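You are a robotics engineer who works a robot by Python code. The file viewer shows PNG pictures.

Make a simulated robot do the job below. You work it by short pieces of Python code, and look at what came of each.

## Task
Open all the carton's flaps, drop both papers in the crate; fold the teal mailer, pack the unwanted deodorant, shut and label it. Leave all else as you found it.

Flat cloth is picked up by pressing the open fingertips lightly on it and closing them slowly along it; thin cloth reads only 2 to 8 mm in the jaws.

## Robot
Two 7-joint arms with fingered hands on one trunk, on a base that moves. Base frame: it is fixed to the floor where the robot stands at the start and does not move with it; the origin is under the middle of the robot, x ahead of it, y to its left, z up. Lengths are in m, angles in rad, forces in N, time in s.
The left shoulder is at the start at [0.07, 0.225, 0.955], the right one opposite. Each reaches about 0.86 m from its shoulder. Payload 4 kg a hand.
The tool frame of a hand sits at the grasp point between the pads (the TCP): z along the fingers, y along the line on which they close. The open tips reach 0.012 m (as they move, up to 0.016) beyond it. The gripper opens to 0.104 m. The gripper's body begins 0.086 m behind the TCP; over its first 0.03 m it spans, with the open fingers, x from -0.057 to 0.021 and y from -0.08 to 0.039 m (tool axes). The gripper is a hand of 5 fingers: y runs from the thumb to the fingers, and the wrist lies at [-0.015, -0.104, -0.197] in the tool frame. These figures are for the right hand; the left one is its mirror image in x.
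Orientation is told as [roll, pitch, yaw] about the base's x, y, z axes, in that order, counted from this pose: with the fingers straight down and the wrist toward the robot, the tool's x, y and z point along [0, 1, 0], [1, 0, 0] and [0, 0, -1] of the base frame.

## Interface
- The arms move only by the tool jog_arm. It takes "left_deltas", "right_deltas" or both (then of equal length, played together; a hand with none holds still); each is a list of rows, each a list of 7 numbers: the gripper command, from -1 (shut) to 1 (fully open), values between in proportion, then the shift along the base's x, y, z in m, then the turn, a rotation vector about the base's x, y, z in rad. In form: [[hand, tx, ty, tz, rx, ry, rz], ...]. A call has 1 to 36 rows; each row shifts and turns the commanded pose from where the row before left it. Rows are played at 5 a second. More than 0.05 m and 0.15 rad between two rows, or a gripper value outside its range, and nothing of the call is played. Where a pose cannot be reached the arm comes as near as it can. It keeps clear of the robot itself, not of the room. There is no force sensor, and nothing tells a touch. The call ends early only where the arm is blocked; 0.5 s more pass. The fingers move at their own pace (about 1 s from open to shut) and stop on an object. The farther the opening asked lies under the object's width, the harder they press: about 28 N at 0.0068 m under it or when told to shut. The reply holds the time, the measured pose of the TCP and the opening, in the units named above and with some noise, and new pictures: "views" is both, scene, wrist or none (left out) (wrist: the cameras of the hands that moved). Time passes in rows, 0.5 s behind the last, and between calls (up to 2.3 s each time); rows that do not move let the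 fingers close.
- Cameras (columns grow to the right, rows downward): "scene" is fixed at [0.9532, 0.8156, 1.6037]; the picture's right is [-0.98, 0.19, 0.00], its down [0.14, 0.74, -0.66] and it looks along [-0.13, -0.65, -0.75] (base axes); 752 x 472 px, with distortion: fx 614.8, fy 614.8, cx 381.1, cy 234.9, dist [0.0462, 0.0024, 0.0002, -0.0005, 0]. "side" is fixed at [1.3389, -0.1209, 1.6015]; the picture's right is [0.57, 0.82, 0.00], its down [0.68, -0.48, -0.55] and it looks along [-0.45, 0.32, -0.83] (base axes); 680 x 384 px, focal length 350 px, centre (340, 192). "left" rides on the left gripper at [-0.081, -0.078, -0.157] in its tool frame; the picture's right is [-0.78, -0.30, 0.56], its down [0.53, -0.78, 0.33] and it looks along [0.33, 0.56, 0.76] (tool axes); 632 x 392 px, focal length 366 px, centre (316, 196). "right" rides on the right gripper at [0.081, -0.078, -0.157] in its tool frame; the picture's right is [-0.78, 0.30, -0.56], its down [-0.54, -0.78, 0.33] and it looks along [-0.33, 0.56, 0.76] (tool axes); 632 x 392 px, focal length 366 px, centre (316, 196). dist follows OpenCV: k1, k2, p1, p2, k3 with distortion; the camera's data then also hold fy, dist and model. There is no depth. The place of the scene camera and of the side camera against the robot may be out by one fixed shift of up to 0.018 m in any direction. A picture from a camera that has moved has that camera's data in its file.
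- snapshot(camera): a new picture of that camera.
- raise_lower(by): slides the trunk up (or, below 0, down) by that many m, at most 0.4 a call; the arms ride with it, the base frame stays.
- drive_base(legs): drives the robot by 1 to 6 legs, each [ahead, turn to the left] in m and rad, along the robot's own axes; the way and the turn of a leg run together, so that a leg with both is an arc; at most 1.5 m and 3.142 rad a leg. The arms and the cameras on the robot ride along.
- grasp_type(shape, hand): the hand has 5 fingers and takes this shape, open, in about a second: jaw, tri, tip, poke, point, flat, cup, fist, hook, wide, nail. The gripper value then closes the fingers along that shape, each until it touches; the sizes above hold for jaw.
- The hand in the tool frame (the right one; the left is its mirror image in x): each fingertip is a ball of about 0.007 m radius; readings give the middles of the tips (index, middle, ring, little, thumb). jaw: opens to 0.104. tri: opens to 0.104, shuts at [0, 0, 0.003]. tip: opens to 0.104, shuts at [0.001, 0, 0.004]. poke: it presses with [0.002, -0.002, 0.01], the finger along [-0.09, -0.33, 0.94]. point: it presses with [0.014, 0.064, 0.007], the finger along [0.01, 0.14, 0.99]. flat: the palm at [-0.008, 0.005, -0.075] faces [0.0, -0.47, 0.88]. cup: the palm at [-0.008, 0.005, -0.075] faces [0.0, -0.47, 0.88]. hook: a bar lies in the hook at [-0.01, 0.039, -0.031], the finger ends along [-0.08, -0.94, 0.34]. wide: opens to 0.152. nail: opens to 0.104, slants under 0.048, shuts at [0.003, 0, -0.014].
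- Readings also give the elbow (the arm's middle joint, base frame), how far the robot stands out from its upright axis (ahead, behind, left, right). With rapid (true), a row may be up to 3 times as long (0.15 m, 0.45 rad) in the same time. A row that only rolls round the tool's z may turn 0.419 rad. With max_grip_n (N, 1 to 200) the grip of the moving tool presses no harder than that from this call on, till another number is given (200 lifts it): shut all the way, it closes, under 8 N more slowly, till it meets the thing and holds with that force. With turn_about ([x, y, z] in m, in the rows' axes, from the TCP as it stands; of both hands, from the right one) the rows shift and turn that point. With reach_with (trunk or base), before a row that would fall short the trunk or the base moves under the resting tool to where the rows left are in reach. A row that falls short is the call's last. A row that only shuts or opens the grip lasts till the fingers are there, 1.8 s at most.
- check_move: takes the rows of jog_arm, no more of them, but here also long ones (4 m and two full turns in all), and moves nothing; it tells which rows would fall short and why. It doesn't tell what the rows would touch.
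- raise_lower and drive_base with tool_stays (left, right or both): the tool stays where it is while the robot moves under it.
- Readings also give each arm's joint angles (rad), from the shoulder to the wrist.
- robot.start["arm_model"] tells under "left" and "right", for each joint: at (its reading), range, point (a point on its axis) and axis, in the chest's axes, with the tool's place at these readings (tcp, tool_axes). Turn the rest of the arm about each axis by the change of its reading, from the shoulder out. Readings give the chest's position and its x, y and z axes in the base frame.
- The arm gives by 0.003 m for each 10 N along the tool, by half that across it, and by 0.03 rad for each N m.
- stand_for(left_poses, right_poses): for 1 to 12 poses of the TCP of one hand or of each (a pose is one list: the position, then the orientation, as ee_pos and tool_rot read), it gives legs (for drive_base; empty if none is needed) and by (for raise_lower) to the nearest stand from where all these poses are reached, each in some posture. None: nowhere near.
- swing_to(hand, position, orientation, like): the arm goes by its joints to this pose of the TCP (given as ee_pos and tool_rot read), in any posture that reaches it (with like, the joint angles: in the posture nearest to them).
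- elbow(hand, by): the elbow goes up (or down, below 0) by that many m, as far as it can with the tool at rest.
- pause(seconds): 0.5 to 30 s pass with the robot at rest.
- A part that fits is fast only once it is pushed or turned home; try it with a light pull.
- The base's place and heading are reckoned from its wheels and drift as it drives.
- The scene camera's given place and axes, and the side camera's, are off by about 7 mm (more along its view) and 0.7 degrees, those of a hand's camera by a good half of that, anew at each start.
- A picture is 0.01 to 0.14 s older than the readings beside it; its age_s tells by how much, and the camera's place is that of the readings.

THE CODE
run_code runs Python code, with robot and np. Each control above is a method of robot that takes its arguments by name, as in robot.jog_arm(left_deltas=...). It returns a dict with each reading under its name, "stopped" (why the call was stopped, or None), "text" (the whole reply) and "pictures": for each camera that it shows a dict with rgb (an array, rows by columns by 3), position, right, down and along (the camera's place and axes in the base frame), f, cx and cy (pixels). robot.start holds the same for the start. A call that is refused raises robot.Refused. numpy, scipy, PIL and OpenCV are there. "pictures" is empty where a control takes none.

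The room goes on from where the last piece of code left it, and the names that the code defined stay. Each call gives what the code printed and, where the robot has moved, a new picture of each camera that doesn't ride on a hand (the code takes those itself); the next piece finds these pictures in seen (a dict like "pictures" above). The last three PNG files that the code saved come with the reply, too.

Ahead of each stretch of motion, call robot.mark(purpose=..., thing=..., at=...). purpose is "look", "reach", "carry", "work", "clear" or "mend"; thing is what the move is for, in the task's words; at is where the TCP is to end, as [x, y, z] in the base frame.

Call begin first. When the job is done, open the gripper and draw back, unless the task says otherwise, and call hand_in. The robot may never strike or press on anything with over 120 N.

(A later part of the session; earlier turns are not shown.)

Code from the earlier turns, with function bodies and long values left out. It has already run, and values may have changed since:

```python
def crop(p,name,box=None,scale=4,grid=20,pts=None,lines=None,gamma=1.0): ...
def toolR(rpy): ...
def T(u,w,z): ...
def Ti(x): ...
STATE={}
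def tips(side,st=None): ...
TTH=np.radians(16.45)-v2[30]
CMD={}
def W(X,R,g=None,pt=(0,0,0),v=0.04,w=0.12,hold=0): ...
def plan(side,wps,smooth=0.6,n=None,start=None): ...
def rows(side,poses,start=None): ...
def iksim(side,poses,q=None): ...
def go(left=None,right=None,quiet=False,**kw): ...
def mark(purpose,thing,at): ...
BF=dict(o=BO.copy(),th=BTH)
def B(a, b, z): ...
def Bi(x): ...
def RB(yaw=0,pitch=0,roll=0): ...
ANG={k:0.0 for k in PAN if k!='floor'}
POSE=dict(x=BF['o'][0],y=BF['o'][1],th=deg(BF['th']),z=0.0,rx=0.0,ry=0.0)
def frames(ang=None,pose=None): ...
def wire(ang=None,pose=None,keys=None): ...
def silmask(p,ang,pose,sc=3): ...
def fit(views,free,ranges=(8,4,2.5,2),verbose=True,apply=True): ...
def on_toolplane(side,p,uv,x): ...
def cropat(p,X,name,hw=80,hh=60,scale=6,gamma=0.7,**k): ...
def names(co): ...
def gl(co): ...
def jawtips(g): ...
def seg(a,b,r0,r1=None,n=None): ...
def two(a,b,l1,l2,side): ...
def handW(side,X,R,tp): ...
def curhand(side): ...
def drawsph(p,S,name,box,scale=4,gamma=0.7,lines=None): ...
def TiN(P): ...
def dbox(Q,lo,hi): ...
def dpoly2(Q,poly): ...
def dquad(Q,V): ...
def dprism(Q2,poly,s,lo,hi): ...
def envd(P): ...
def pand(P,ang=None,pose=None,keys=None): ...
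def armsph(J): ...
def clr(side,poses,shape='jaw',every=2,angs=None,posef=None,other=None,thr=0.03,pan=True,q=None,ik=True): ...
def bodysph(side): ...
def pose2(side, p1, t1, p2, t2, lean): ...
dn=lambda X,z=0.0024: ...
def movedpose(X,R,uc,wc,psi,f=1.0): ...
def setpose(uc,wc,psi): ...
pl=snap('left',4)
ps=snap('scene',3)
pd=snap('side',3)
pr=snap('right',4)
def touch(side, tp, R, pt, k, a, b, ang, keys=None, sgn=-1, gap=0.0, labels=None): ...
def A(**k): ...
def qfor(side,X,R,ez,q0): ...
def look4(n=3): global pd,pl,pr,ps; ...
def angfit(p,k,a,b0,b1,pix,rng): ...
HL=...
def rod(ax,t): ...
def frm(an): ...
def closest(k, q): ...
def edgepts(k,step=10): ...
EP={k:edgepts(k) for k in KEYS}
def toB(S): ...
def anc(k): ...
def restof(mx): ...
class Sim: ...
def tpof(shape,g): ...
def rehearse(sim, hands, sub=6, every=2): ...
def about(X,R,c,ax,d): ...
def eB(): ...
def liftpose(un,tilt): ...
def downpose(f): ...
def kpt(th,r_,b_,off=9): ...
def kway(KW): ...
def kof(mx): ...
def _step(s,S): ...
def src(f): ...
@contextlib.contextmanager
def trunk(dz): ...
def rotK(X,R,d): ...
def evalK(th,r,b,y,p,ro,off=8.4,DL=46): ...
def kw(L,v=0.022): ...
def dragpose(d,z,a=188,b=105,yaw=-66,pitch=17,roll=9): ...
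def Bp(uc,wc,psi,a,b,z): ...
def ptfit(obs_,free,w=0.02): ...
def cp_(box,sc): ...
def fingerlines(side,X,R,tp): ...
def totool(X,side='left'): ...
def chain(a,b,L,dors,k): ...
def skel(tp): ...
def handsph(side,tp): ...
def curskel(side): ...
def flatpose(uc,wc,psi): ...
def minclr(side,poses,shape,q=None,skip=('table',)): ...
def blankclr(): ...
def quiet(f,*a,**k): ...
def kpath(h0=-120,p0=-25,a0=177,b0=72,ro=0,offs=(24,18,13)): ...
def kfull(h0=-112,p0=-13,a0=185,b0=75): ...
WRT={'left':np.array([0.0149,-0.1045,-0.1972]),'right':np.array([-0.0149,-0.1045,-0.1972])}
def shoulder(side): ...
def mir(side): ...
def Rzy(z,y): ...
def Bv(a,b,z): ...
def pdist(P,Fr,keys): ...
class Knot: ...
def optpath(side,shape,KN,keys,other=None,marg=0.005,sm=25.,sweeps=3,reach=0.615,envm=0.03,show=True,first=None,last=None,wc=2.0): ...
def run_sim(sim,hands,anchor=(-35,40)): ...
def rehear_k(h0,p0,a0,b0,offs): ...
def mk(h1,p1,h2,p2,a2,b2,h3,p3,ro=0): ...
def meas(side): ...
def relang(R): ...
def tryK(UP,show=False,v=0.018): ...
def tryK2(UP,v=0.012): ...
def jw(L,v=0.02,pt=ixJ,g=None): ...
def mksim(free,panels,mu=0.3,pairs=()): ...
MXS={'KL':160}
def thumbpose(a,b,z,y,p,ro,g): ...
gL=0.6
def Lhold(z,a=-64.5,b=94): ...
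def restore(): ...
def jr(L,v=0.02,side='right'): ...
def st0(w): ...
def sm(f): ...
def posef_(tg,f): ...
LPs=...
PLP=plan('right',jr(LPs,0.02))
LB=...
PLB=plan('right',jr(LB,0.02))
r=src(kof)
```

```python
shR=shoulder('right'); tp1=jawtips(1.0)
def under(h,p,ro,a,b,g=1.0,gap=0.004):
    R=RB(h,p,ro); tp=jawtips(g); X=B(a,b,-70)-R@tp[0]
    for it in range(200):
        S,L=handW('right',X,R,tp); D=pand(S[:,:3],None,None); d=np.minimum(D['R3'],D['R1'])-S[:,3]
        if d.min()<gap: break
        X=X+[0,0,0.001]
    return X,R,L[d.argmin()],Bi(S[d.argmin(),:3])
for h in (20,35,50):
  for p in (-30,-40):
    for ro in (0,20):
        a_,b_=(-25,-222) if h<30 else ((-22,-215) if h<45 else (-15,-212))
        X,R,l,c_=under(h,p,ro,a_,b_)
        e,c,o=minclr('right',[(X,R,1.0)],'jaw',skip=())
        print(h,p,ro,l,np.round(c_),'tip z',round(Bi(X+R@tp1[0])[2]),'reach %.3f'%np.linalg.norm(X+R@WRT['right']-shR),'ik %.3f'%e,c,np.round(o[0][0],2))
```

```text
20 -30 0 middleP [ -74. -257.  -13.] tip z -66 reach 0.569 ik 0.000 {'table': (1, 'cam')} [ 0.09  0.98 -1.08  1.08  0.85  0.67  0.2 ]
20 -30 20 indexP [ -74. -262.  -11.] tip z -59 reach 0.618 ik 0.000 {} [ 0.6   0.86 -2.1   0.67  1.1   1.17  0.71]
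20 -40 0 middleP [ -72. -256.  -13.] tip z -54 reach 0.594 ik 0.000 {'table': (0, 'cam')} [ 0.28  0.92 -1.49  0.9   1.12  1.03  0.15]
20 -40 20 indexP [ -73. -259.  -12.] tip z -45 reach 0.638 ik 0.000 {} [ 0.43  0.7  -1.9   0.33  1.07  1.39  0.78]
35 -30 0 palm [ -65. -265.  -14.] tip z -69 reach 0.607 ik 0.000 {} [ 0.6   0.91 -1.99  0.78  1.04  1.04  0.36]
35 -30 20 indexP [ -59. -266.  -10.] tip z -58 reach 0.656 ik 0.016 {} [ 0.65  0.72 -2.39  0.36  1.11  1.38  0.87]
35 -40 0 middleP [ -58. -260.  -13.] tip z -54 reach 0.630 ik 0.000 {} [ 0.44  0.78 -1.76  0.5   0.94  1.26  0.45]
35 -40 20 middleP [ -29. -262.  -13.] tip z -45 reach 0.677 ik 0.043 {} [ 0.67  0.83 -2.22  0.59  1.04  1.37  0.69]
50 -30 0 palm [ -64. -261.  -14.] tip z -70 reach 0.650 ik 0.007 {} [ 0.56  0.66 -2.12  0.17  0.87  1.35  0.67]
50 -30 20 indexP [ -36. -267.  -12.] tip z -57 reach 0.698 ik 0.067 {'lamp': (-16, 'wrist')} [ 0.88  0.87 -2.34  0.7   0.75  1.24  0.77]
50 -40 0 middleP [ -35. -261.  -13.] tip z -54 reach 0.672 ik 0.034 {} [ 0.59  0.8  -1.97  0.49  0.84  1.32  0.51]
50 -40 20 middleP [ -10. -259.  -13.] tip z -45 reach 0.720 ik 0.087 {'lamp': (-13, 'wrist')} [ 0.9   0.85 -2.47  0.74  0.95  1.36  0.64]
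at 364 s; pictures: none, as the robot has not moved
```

```python
def jt(L,v=0.02,side='right',f=4):
    return [W(B(a,b,z),RB(y,p,ro),g=g,pt=jawtips(g)[f]*mir(side),v=(x[0] if x else v)) for a,b,z,y,p,ro,g,*x in L]
Xl,Rl,_=CMD['left']; print('cmd index',Bi(Xl+Rl@(jawtips(gL)[0]*mir('left'))),relang(Rl))
Ls=[(4,46,16,-32,0.5,-4,0.6,0.012),(8,44,52,-29,7,-4,0.6,0.022),(0,42,66,-26,13,-4,0.8,0.018),(-13,40,58,-25,15,-4,1.0,0.015),(-14,40,18,-25,15,-4,1.0,0.018),(-14,40,7,-25,15,-4,1.0,0.006)]
PLh=plan('left',jr(Ls,side='left'))
clr('left',PLh,'jaw',every=1)
for g in (1.0,0.5,0.3,0.2):
    w_=jr([(-14,40,10.5,-25,15,-4,g)],side='left')[0]; X,R,_=st0(w_)
    S,L=handW('left',X,R,jawtips(g))
    out=[]
    for Fa in (68,80,84,88,90):
        d=pand(S[:,:3],A(F=Fa),None)['F']-S[:,3]; out.append((Fa,round(d.min()*1e3,1),str(L[d.argmin()])))
    print(g,[np.round(Bi(X+R@t)).tolist() for t in jawtips(g)*mir('left')],out)
```

```text
cmd index [-2.2864 54.2173 -1.4359] [-31.3   0.5  -4. ]
0 [0.354 0.226 0.753] q [ 0.82  0.23 -1.57  1.51  0.34 -0.93  1.04] | table/middle -9, guide/arm 20, floor/middle -7, F/thumbM -10, FL/thumbM -8, KL/littleP -5, L1/thumb 2
1 [0.356 0.223 0.759] q [ 0.83  0.22 -1.57  1.52  0.35 -0.94  1.03] | table/middle -3, guide/arm 22, floor/middle -6, F/thumbM -10, FL/thumbM -6, KL/littleP -0, L1/thumb 3
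2 [0.358 0.219 0.771] q [ 0.86  0.21 -1.56  1.53  0.39 -0.97  1.01] | table/middle 8, guide/arm 28, floor/middle 5, F/thumb -5, FL/thumb 1, KL/littleP 8
3 [0.359 0.215 0.79 ] q [ 0.9   0.19 -1.54  1.54  0.48 -1.04  1.  ] | F/thumb 5
4 [0.357 0.213 0.812] q [ 0.94  0.17 -1.51  1.55  0.58 -1.15  0.99] | 
5 [0.347 0.214 0.826] q [ 0.97  0.14 -1.49  1.55  0.65 -1.24  1.01] | 
6 [0.336 0.216 0.826] q [ 0.96  0.13 -1.49  1.56  0.67 -1.28  1.03] | 
7 [0.33  0.217 0.815] q [ 0.94  0.12 -1.5   1.55  0.66 -1.28  1.04] | 
8 [0.329 0.217 0.799] q [ 0.92  0.12 -1.52  1.51  0.64 -1.24  1.04] | F/thumb 6
9 [0.329 0.217 0.786] q [ 0.91  0.11 -1.53  1.48  0.63 -1.22  1.03] | floor/middle 6, F/thumb 2
10 [0.329 0.217 0.779] q [ 0.9   0.11 -1.53  1.47  0.62 -1.2   1.03] | table/middle 2, floor/middle -1, F/thumbM 0
11 [0.329 0.217 0.775] q [ 0.89  0.11 -1.54  1.46  0.61 -1.19  1.03] | table/middle -2, floor/middle -4, F/thumbM -2
12 [0.329 0.217 0.775] q [ 0.89  0.11 -1.54  1.46  0.61 -1.19  1.03] | table/middle -2, floor/middle -5, F/thumbM -2
1.0 [[-14.0, 40.0, 10.0], [-7.0, 56.0, 8.0], [1.0, 70.0, 11.0], [10.0, 84.0, 29.0], [-115.0, 94.0, 42.0]] [(68, np.float64(-0.1), 'thumbM'), (80, np.float64(10.0), 'thumbM'), (84, np.float64(13.7), 'thumbM'), (88, np.float64(17.8), 'thumbM'), (90, np.float64(19.8), 'thumbM')]
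0.5 [[-14.0, 40.0, 10.0], [-7.0, 56.0, 9.0], [1.0, 70.0, 11.0], [10.0, 84.0, 27.0], [-93.0, 83.0, 35.0]] [(68, np.float64(-8.8), 'thumb'), (80, np.float64(-5.7), 'thumbM'), (84, np.float64(-1.6), 'thumbM'), (88, np.float64(2.8), 'thumbM'), (90, np.float64(5.0), 'thumbM')]
0.3 [[-14.0, 40.0, 10.0], [-7.0, 56.0, 9.0], [1.0, 70.0, 11.0], [11.0, 84.0, 26.0], [-84.0, 79.0, 32.0]] [(68, np.float64(-6.2), 'thumb'), (80, np.float64(-9.8), 'thumbM'), (84, np.float64(-8.4), 'thumbM'), (88, np.float64(-4.1), 'thumbM'), (90, np.float64(-2.0), 'thumbM')]
0.2 [[-14.0, 40.0, 10.0], [-7.0, 56.0, 9.0], [1.0, 70.0, 11.0], [11.0, 83.0, 26.0], [-79.0, 77.0, 31.0]] [(68, np.float64(-2.5), 'thumb'), (80, np.float64(-9.3), 'thumbM'), (84, np.float64(-10.0), 'thumbM'), (88, np.float64(-7.5), 'thumbM'), (90, np.float64(-5.7), 'thumbM')]
at 364 s; pictures: none, as the robot has not moved
```

```python
RA=[(18,-190,242,33,-15,0,0.4,0.028),(-35,-275,130,38,-28,0,0.25,0.04),(-66,-284,20,42,-40,0,0.2,0.035),(-58,-275,-14,42,-44,0,0.2,0.02)]
PRA=plan('right',jt(RA))
clr('right',PRA,'jaw',every=1,thr=0.05)
RS=[(-25,-240,-13,42,-45,0,0.2,0.018),(-24,-236,20,42,-44,0,0.2,0.018),(-24,-224,54,43,-41,0,0.2,0.022),(-24,-193,95,45,-36,0,0.2,0.025),(-24,-165,112,47,-32,0,0.2,0.022),(-24,-140,119,48,-30,0,0.2,0.018)]
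PRS=plan('right',jt(RS),start=list(PRA[-1]))
with_F=dict(ANG); ANG['F']=88
sim=mksim(['R1','R2','R3','FR','KR'],['R1','R2','R3','F','FR','KR','K','lid','DR'],pairs=[('FR','R1',1),('KR','R1',1)],mu=0.5)
res=rehearse(sim,[('right',[PRA[-1]]+PRS,'jaw')],every=1)
clr('right',PRS,'jaw',every=1,thr=0.05,q=iksim('right',PRA)[-1][0],angs=[A(**{k:r[k] for k in('R1','R2','R3')}) for r in res[1:]])
ANG.update(with_F)
```

```text
0 [0.411 0.03  1.   ] q [ 1.19  1.25 -1.36  1.92  1.24 -0.61  0.22] | 
1 [0.406 0.015 1.001] q [ 1.19  1.29 -1.36  1.91  1.32 -0.58  0.12] | 
2 [ 0.397 -0.009  1.003] q [ 1.18  1.34 -1.36  1.88  1.46 -0.55 -0.03] | 
3 [ 0.386 -0.033  1.002] q [ 1.16  1.39 -1.36  1.85  1.63 -0.51 -0.22] | 
4 [ 0.371 -0.053  0.986] q [ 1.09  1.45 -1.36  1.82  1.87 -0.42 -0.5 ] | 
5 [ 0.351 -0.07   0.961] q [ 0.93  1.49 -1.32  1.77  2.31 -0.34 -1.  ] | 
6 [ 0.332 -0.087  0.935] q [ 0.49  1.5  -0.98  1.7   2.79 -0.37 -1.55] | 
7 [ 0.313 -0.103  0.909] q [-0.17  1.41 -0.32  1.61  2.86 -0.48 -1.74] | 
8 [ 0.298 -0.11   0.881] q [-0.26  1.28 -0.2   1.51  2.83 -0.61 -1.83] | 
9 [ 0.287 -0.111  0.851] q [-0.24  1.16 -0.19  1.4   2.82 -0.72 -1.93] | 
10 [ 0.276 -0.111  0.822] q [-0.2   1.06 -0.2   1.26  2.81 -0.86 -2.02] | 
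11 [ 0.27  -0.111  0.796] q [-0.14  0.97 -0.22  1.12  2.8  -0.98 -2.1 ] | 
12 [ 0.272 -0.108  0.778] q [-0.08  0.9  -0.25  1.    2.78 -1.06 -2.15] | 
13 [ 0.274 -0.106  0.767] q [-0.03  0.86 -0.26  0.93  2.78 -1.11 -2.17] | 
14 [ 0.275 -0.106  0.765] q [-0.02  0.85 -0.26  0.91  2.77 -1.12 -2.18] | 
0 R1 0 R2 0 R3 0 FR 97 KR 96 | F [0 0 0] 
1 R1 0 R2 0 R3 0 FR 97 KR 96 | F [0 0 0] 
2 R1 0 R2 0 R3 0 FR 97 KR 96 | F [0 0 0] 
3 R1 1 R2 0 R3 0 FR 97 KR 96 | F [0 0 0] 
4 R1 5 R2 4 R3 4 FR 97 KR 96 | F [1 5 0] R3/RthumbP 1, R3/RthumbM 4
5 R1 9 R2 6 R3 6 FR 97 KR 96 | F [1 3 0] R3/RthumbP 3, R3/RthumbM 1
6 R1 17 R2 6 R3 5 FR 97 KR 96 | F [0 1 1] R3/RthumbM 1
7 R1 24 R2 6 R3 5 FR 97 KR 96 | F [1 1 1] R3/RthumbM 1
8 R1 33 R2 6 R3 5 FR 97 KR 96 | F [0 1 1] R3/RthumbM 1
9 R1 42 R2 6 R3 6 FR 97 KR 96 | F [0 1 1] R3/RthumbM 1
10 R1 54 R2 5 R3 4 FR 97 KR 96 | F [0 1 1] R3/Rthumb 2
11 R1 63 R2 5 R3 5 FR 97 KR 96 | F [0 1 1] R3/Rthumb 2
12 R1 72 R2 6 R3 5 FR 97 KR 96 | F [0 2 1] R3/Rthumb 2
13 R1 77 R2 6 R3 5 FR 97 KR 96 | F [0 2 1] R3/Rthumb 2
14 R1 78 R2 6 R3 5 FR 97 KR 96 | F [0 2 1] R3/Rthumb 2
rest {'R1': 37, 'R2': 0, 'R3': 0, 'FR': 97, 'KR': 96}
0 [ 0.277 -0.105  0.765] q [-0.02  0.85 -0.26  0.91  2.77 -1.12 -2.18] | 
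1 [ 0.286 -0.099  0.765] q [-0.01  0.83 -0.27  0.92  2.77 -1.1  -2.17] | R3/thumb 6
2 [ 0.3   -0.09   0.766] q [ 0.02  0.82 -0.29  0.93  2.75 -1.07 -2.17] | R3/thumb 0
3 [ 0.312 -0.082  0.77 ] q [ 0.03  0.81 -0.29  0.96  2.75 -1.03 -2.15] | R3/thumbM -0
4 [ 0.316 -0.078  0.783] q [ 0.    0.84 -0.29  1.05  2.75 -0.98 -2.12] | R3/thumbP -0
5 [ 0.318 -0.075  0.801] q [-0.04  0.89 -0.27  1.15  2.76 -0.91 -2.08] | R3/thumbM -0
6 [ 0.32  -0.068  0.82 ] q [-0.07  0.95 -0.27  1.26  2.76 -0.84 -2.03] | R3/thumbM -0
7 [ 0.323 -0.057  0.839] q [-0.1   1.01 -0.28  1.38  2.75 -0.75 -1.97] | R3/thumbM -0
8 [ 0.327 -0.042  0.857] q [-0.1   1.08 -0.31  1.49  2.73 -0.66 -1.9 ] | R3/thumbM -0
9 [ 0.331 -0.026  0.872] q [-0.08  1.14 -0.36  1.58  2.7  -0.58 -1.82] | R3/thumb -1
10 [ 0.336 -0.008  0.882] q [-0.01  1.19 -0.44  1.66  2.65 -0.5  -1.72] | R3/thumb -1
11 [0.34  0.01  0.887] q [ 0.07  1.22 -0.54  1.71  2.58 -0.44 -1.63] | R3/thumb -1
12 [0.343 0.021 0.89 ] q [ 0.13  1.23 -0.6   1.75  2.54 -0.41 -1.57] | R3/thumb -1
13 [0.344 0.023 0.891] q [ 0.14  1.23 -0.61  1.75  2.53 -0.4  -1.56] | R3/thumb -1
at 364 s; pictures: none, as the robot has not moved
```

```python
def chk(side,poses):
    rr=rows(side,poses)
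    if len(rr)>36: 
        idx=np.linspace(0,len(poses)-1,36).round().astype(int); rr=rows(side,[poses[i] for i in idx])
    r=robot.check_move(**{side+'_deltas':rr}); print(r['text'][:900]); return r
r=src(rows); print(r if r else '')
chk('right',PRA+PRS)
o=iksim('right',PRA+PRS); print([np.round(Ti(x[1][3]),2).tolist() for x in o[::3]])
```

```text
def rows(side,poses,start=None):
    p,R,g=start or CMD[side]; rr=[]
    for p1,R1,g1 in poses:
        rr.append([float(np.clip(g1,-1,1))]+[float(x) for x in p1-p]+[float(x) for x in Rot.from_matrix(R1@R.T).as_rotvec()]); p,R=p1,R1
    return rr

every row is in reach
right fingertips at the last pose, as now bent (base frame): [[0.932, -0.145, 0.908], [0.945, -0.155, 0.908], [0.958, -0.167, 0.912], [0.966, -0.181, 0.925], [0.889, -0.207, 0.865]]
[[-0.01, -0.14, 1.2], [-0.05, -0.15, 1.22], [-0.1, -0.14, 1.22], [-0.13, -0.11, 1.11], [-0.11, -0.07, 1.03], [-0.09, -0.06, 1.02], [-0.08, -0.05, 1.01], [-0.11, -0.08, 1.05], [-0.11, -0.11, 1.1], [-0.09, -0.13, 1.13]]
at 364 s; pictures: scene, side
```

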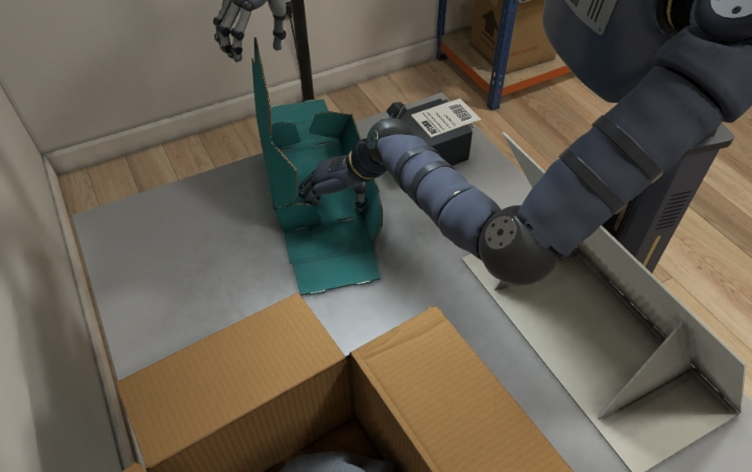

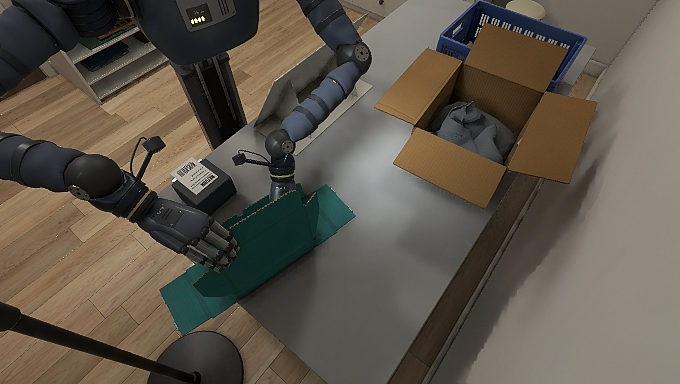

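```python
Ls=[(1,47,0,-32,0.3,-4,0.44,0.006),(5,46,16,-32,0.5,-4,0.42,0.012),(9,44,52,-29,7,-4,0.5,0.022),(0,42,68,-26,13,-4,0.8,0.018),(-16,40,60,-25,15,-4,1.0,0.015),(-18,40,20,-25,15,-4,1.0,0.018),(-17,40,7.5,-25,15,-4,1.0,0.006)]
PLh=plan('left',jr(Ls,side='left'))
RA=[(18,-190,242,33,-15,0,0.4,0.025),(-35,-275,130,38,-28,0,0.25,0.032),(-66,-286,20,42,-40,0,0.1,0.03),(-58,-277,-14,42,-44,0,0.1,0.02)]
PRA=plan('right',jt(RA)); print(len(PLh),len(PRA))
mark('reach','teal mailer',PRA[-1][0])
r=go(left=PLh,right=PRA)
look4(); fit([ps,pd],['x','y','th','F','K','lid'],ranges=(6,4,2.5,2))
print('psi',POSE['th']-np.degrees(TTH)); print([np.round(Bi(t)) for t in tips('left')]); print([np.round(Bi(t)) for t in tips('right')])
crop(ps,'a.png',(120,20,440,340),3.5,40,lines=wire(),gamma=0.7); crop(pr,'b.png',None,2,40,lines=wire(),gamma=0.7); crop(pl,'c.png',None,2,40,lines=wire(),gamma=0.7)
```

```text
15 17
left at T [0.3246 0.215  0.7803] err mm [-0.6 -3.1  5. ] rot err [ 0.003  0.003 -0.   ] gap 0.1037 elbow [0.303 0.576 1.038] q [0.904, 0.099, -1.534, 1.477, 0.621, -1.218, 1.04]
right at T [ 0.2692 -0.1074  0.7628] err mm [-3.9  0.4 -0.4] rot err [ 0.006  0.003 -0.002] gap 0.0578 elbow [-0.094 -0.03   0.992] q [-0.045, 0.717, 0.04, 0.897, 2.445, -1.203, -2.047]
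t 368.7 chest z 1.2412
n {'floor': 40, 'F': 43, 'K': 90, 'FL': 32, 'FR': 24, 'KL': 10, 'KR': 3, 'L1': 25, 'L3': 78, 'R3': 59, 'lid': 72, 'DL': 5, 'DR': 53, 'tuck': 25, 'R1': 22} med res 0.33
{'x': 0.9128, 'y': -0.065, 'th': 2.0, 'F': 60.4, 'K': 80.4, 'lid': 14.5} centre T [0.3756 0.1322 0.    ]
psi -14.718717319145824
[array([-22.,  39.,  13.]), array([-15.,  54.,  10.]), array([-7., 69., 13.]), array([ 2., 84., 31.]), array([-126.,   91.,   46.])]
[array([ -25., -235.,   35.]), array([ -14., -247.,   35.]), array([  -4., -261.,   37.]), array([   1., -277.,   48.]), array([ -60., -276.,  -15.])]
at 369 s; pictures: scene, side, a.png, b.png, c.png
```

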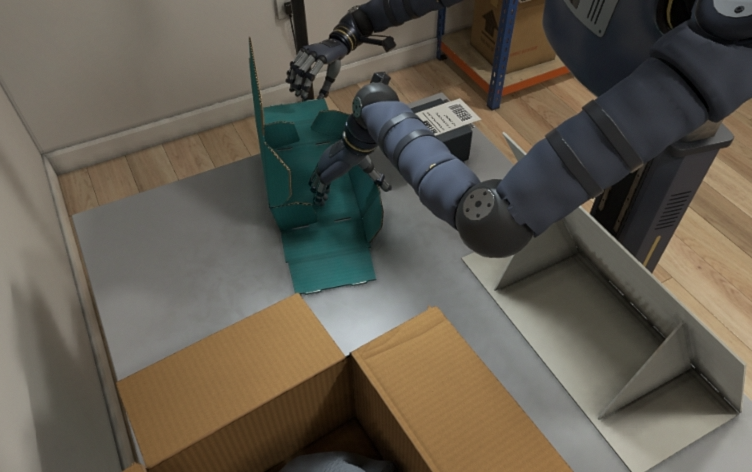

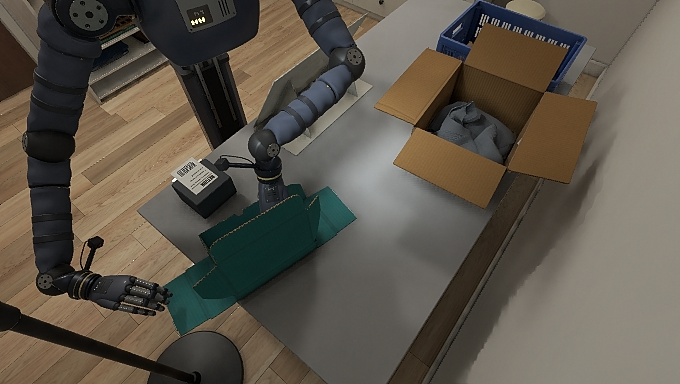

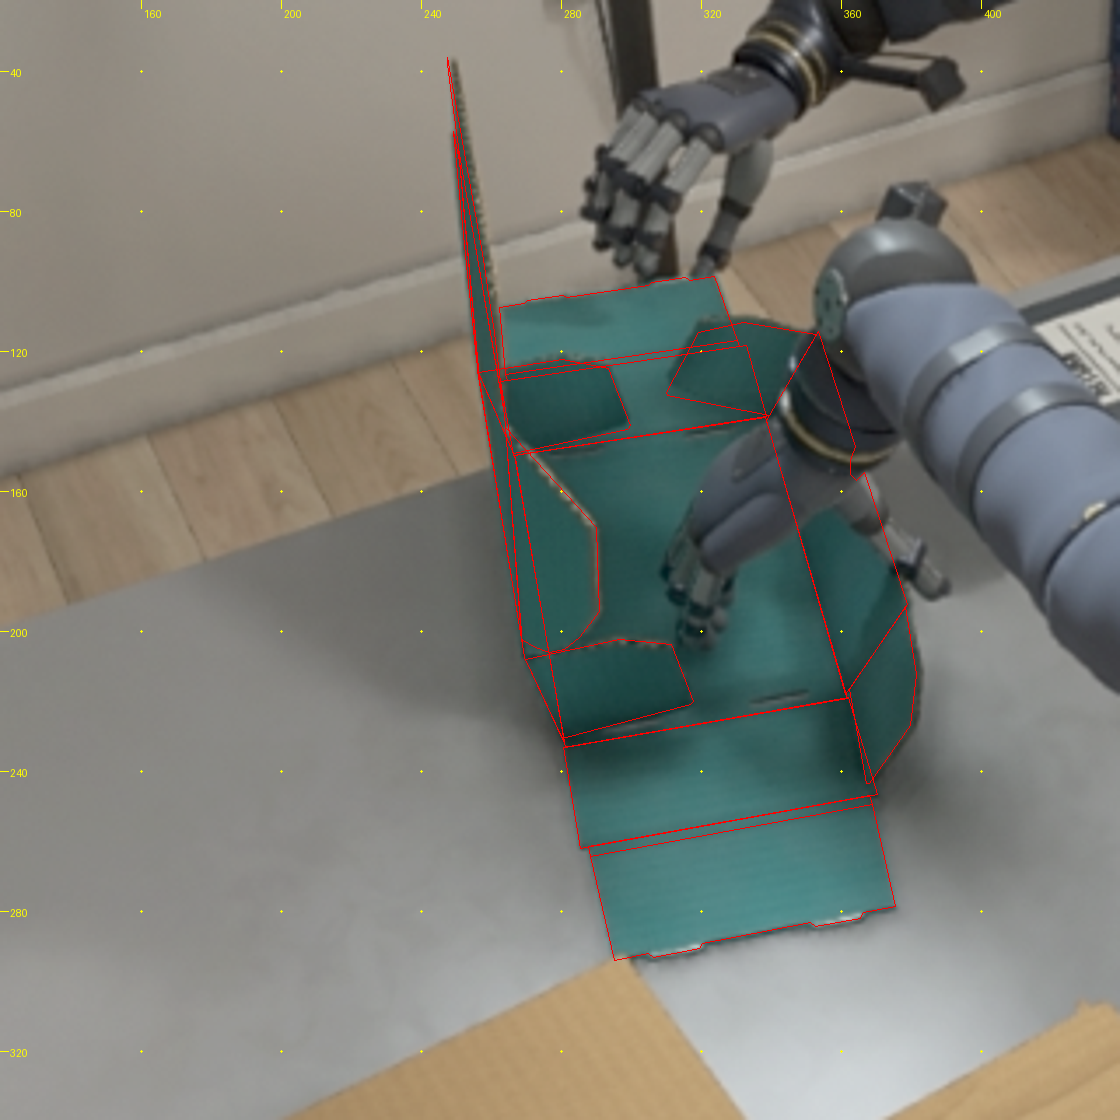

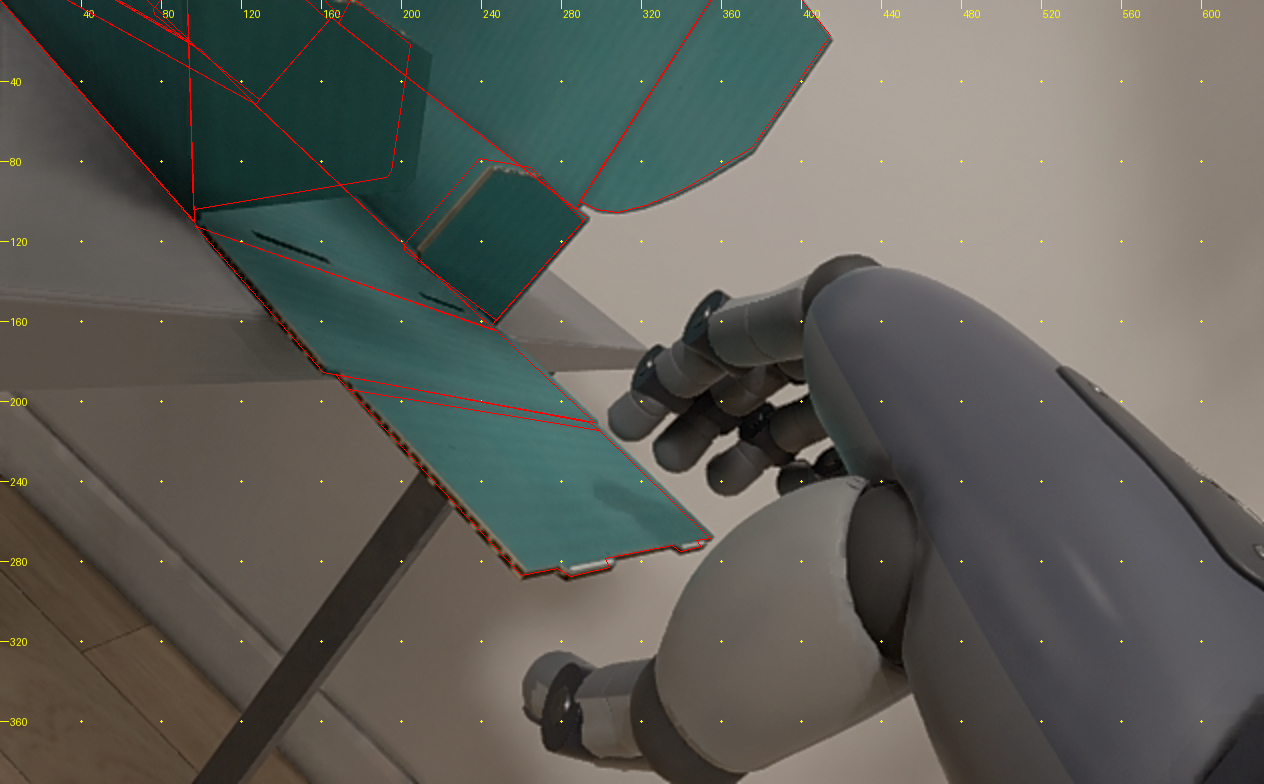

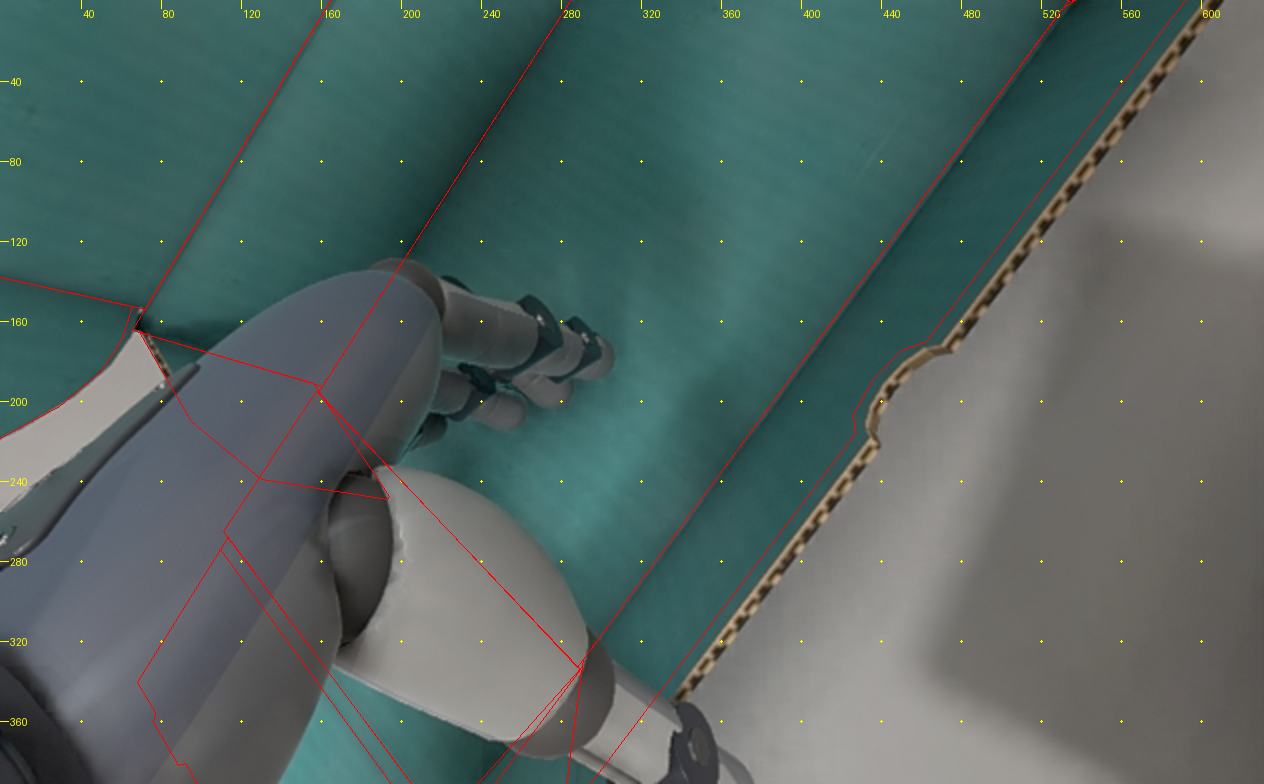

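```python
ANG.update(FR=92,KR=93)
fit([ps,pd,pr],['FR','KR','R1'],ranges=(8,4,2.5))
Xc,Rc,_=CMD['left']; Xm,Rm=np.array(STATE['left_ee_pos']),toolR(STATE['left_tool_rot'])
mL=lambda g:jawtips(g)[1]*mir('left')
Pc=Xc+Rc@mL(1.0); Pm=Xm+Rm@mL(1.0); h0,p0,r0=relang(Rc); print(Bi(Pc),Bi(Pm),h0,p0,r0)
def Fang(X,R,g):
    S,L=handW('left',X,R,jawtips(g)); m=np.char.startswith(L.astype(str),'thumb')
    for Fa in np.arange(100,40,-0.5):
        Fr=frames(A(F=Fa),None); Rk,ok=Fr['F']; q=(S[m,:3]-ok)@Rk
        d=pand(S[m,:3],A(F=Fa),None)['F']-S[m,3]
        if d.min()<0: return Fa,str(L[m][d.argmin()])
for g,p in [(1,15),(0.8,18),(0.6,21),(0.45,21),(0.35,21),(0.3,21),(0.25,21),(0.2,21)]:
    R=RB(h0,p,r0); X=Pm-R@mL(g); print(g,p,Fang(X,R,g),[np.round(Bi(X+R@t)).tolist() for t in jawtips(g)*mir('left')])
```

```text
n {'floor': 65, 'F': 68, 'K': 102, 'FL': 32, 'FR': 31, 'KL': 10, 'KR': 12, 'L1': 25, 'L3': 79, 'R3': 99, 'lid': 74, 'DL': 5, 'DR': 77, 'tuck': 26, 'R1': 42} med res 0.39
{'FR': 93.5, 'KR': 115.4, 'R1': 0.5} centre T [0.3756 0.1322 0.    ]
[-14.3187  57.2509   5.391 ] [-15.0836  54.26    10.2189] -24.0 15.0 -4.0
1 15 (np.float64(57.5), 'thumb') [[-21.0, 39.0, 12.0], [-15.0, 54.0, 10.0], [-7.0, 69.0, 13.0], [2.0, 83.0, 31.0], [-124.0, 91.0, 44.0]]
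0.8 18 (np.float64(67.0), 'thumb') [[-21.0, 39.0, 12.0], [-15.0, 54.0, 10.0], [-6.0, 69.0, 13.0], [3.0, 83.0, 30.0], [-113.0, 86.0, 46.0]]
0.6 21 (np.float64(76.5), 'thumb') [[-21.0, 39.0, 12.0], [-15.0, 54.0, 10.0], [-6.0, 69.0, 12.0], [4.0, 82.0, 29.0], [-102.0, 81.0, 48.0]]
0.45 21 (np.float64(81.5), 'thumbM') [[-21.0, 39.0, 12.0], [-15.0, 54.0, 10.0], [-6.0, 69.0, 12.0], [4.0, 82.0, 28.0], [-96.0, 78.0, 45.0]]
0.35 21 (np.float64(85.0), 'thumbM') [[-21.0, 39.0, 12.0], [-15.0, 54.0, 10.0], [-6.0, 69.0, 12.0], [4.0, 82.0, 28.0], [-91.0, 76.0, 43.0]]
0.3 21 (np.float64(87.0), 'thumbM') [[-21.0, 39.0, 12.0], [-15.0, 54.0, 10.0], [-6.0, 69.0, 13.0], [4.0, 82.0, 27.0], [-89.0, 75.0, 42.0]]
0.25 21 (np.float64(89.0), 'thumbM') [[-21.0, 39.0, 12.0], [-15.0, 54.0, 10.0], [-6.0, 69.0, 13.0], [4.0, 82.0, 27.0], [-87.0, 74.0, 41.0]]
0.2 21 (np.float64(90.5), 'thumbM') [[-21.0, 39.0, 12.0], [-15.0, 54.0, 10.0], [-6.0, 69.0, 13.0], [4.0, 82.0, 27.0], [-85.0, 73.0, 40.0]]
at 369 s; pictures: none, as the robot has not moved
```

```python
ANG.update(KR=92,FR=91,R1=0)
Pc2=Pc+(Pm-Pc)*[0.7,0.7,0]
wl=[W(Pc2,RB(h0,18,r0),g=0.8,pt=mL(0.8),v=0.005,w=0.035),W(Pc2,RB(h0,21,r0),g=0.6,pt=mL(0.6),v=0.005,w=0.035),W(Pc2,RB(h0,21,r0),g=0.36,pt=mL(0.36),v=0.004),W(Pc2+[0,0,-0.005],RB(h0,21,r0),g=0.36,pt=mL(0.36),v=0.003)]
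gs=[0.9,0.8,0.7,0.6,0.52,0.44,0.36,0.36,0.36]; pp=[16.5,18,19.5,21,21,21,21,21,21]; dz=[0,0,0,0,0,-1,-2,-3.5,-5]
PLc=[(Pc2+[0,0,z*1e-3]-RB(h0,p,r0)@mL(g),RB(h0,p,r0),g) for g,p,z in zip(gs,pp,dz)]
mark('work','teal mailer',PLc[-1][0])
r=go(left=PLc); gL=0.36
look4(); ANG['F']=86; fit([ps,pd],['x','y','th','F','K','lid'],ranges=(6,4,2.5,2))
print('psi',POSE['th']-np.degrees(TTH)); print([np.round(Bi(t)) for t in tips('left')]); print([np.round(Bi(t)) for t in tips('right')])
crop(ps,'a.png',(120,20,440,340),3.5,40,lines=wire(),gamma=0.7); crop(pr,'b.png',None,2,40,lines=wire(),gamma=0.7); crop(pl,'c.png',None,2,40,lines=wire(),gamma=0.7)
```

```text
left at T [0.3415 0.1978 0.7796] err mm [ 4.4 -5.8  9.6] rot err [-0.017 -0.035  0.001] gap 0.072 elbow [0.303 0.548 1.048] q [0.929, 0.019, -1.499, 1.306, 0.728, -1.206, 0.932]
t 371.0 chest z 1.2412
n {'floor': 44, 'F': 57, 'K': 85, 'FL': 37, 'KL': 11, 'KR': 3, 'L1': 27, 'L3': 75, 'R3': 73, 'lid': 57, 'DL': 22, 'tuck': 1, 'FR': 13, 'R1': 22} med res 0.24
{'x': 0.9179, 'y': -0.067, 'th': 1.9, 'F': 94.0, 'K': 78.8, 'lid': 13.5} centre T [0.3799 0.1288 0.    ]
psi -14.805776140934055
[array([-17.,  34.,  11.]), array([-15.,  51.,  11.]), array([-7., 65., 14.]), array([ 3., 78., 25.]), array([-86.,  69.,  36.])]
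[array([ -29., -233.,   34.]), array([ -17., -246.,   34.]), array([  -7., -259.,   36.]), array([  -2., -276.,   47.]), array([ -64., -274.,  -15.])]
at 371 s; pictures: scene, side, a.png, b.png, c.png
```

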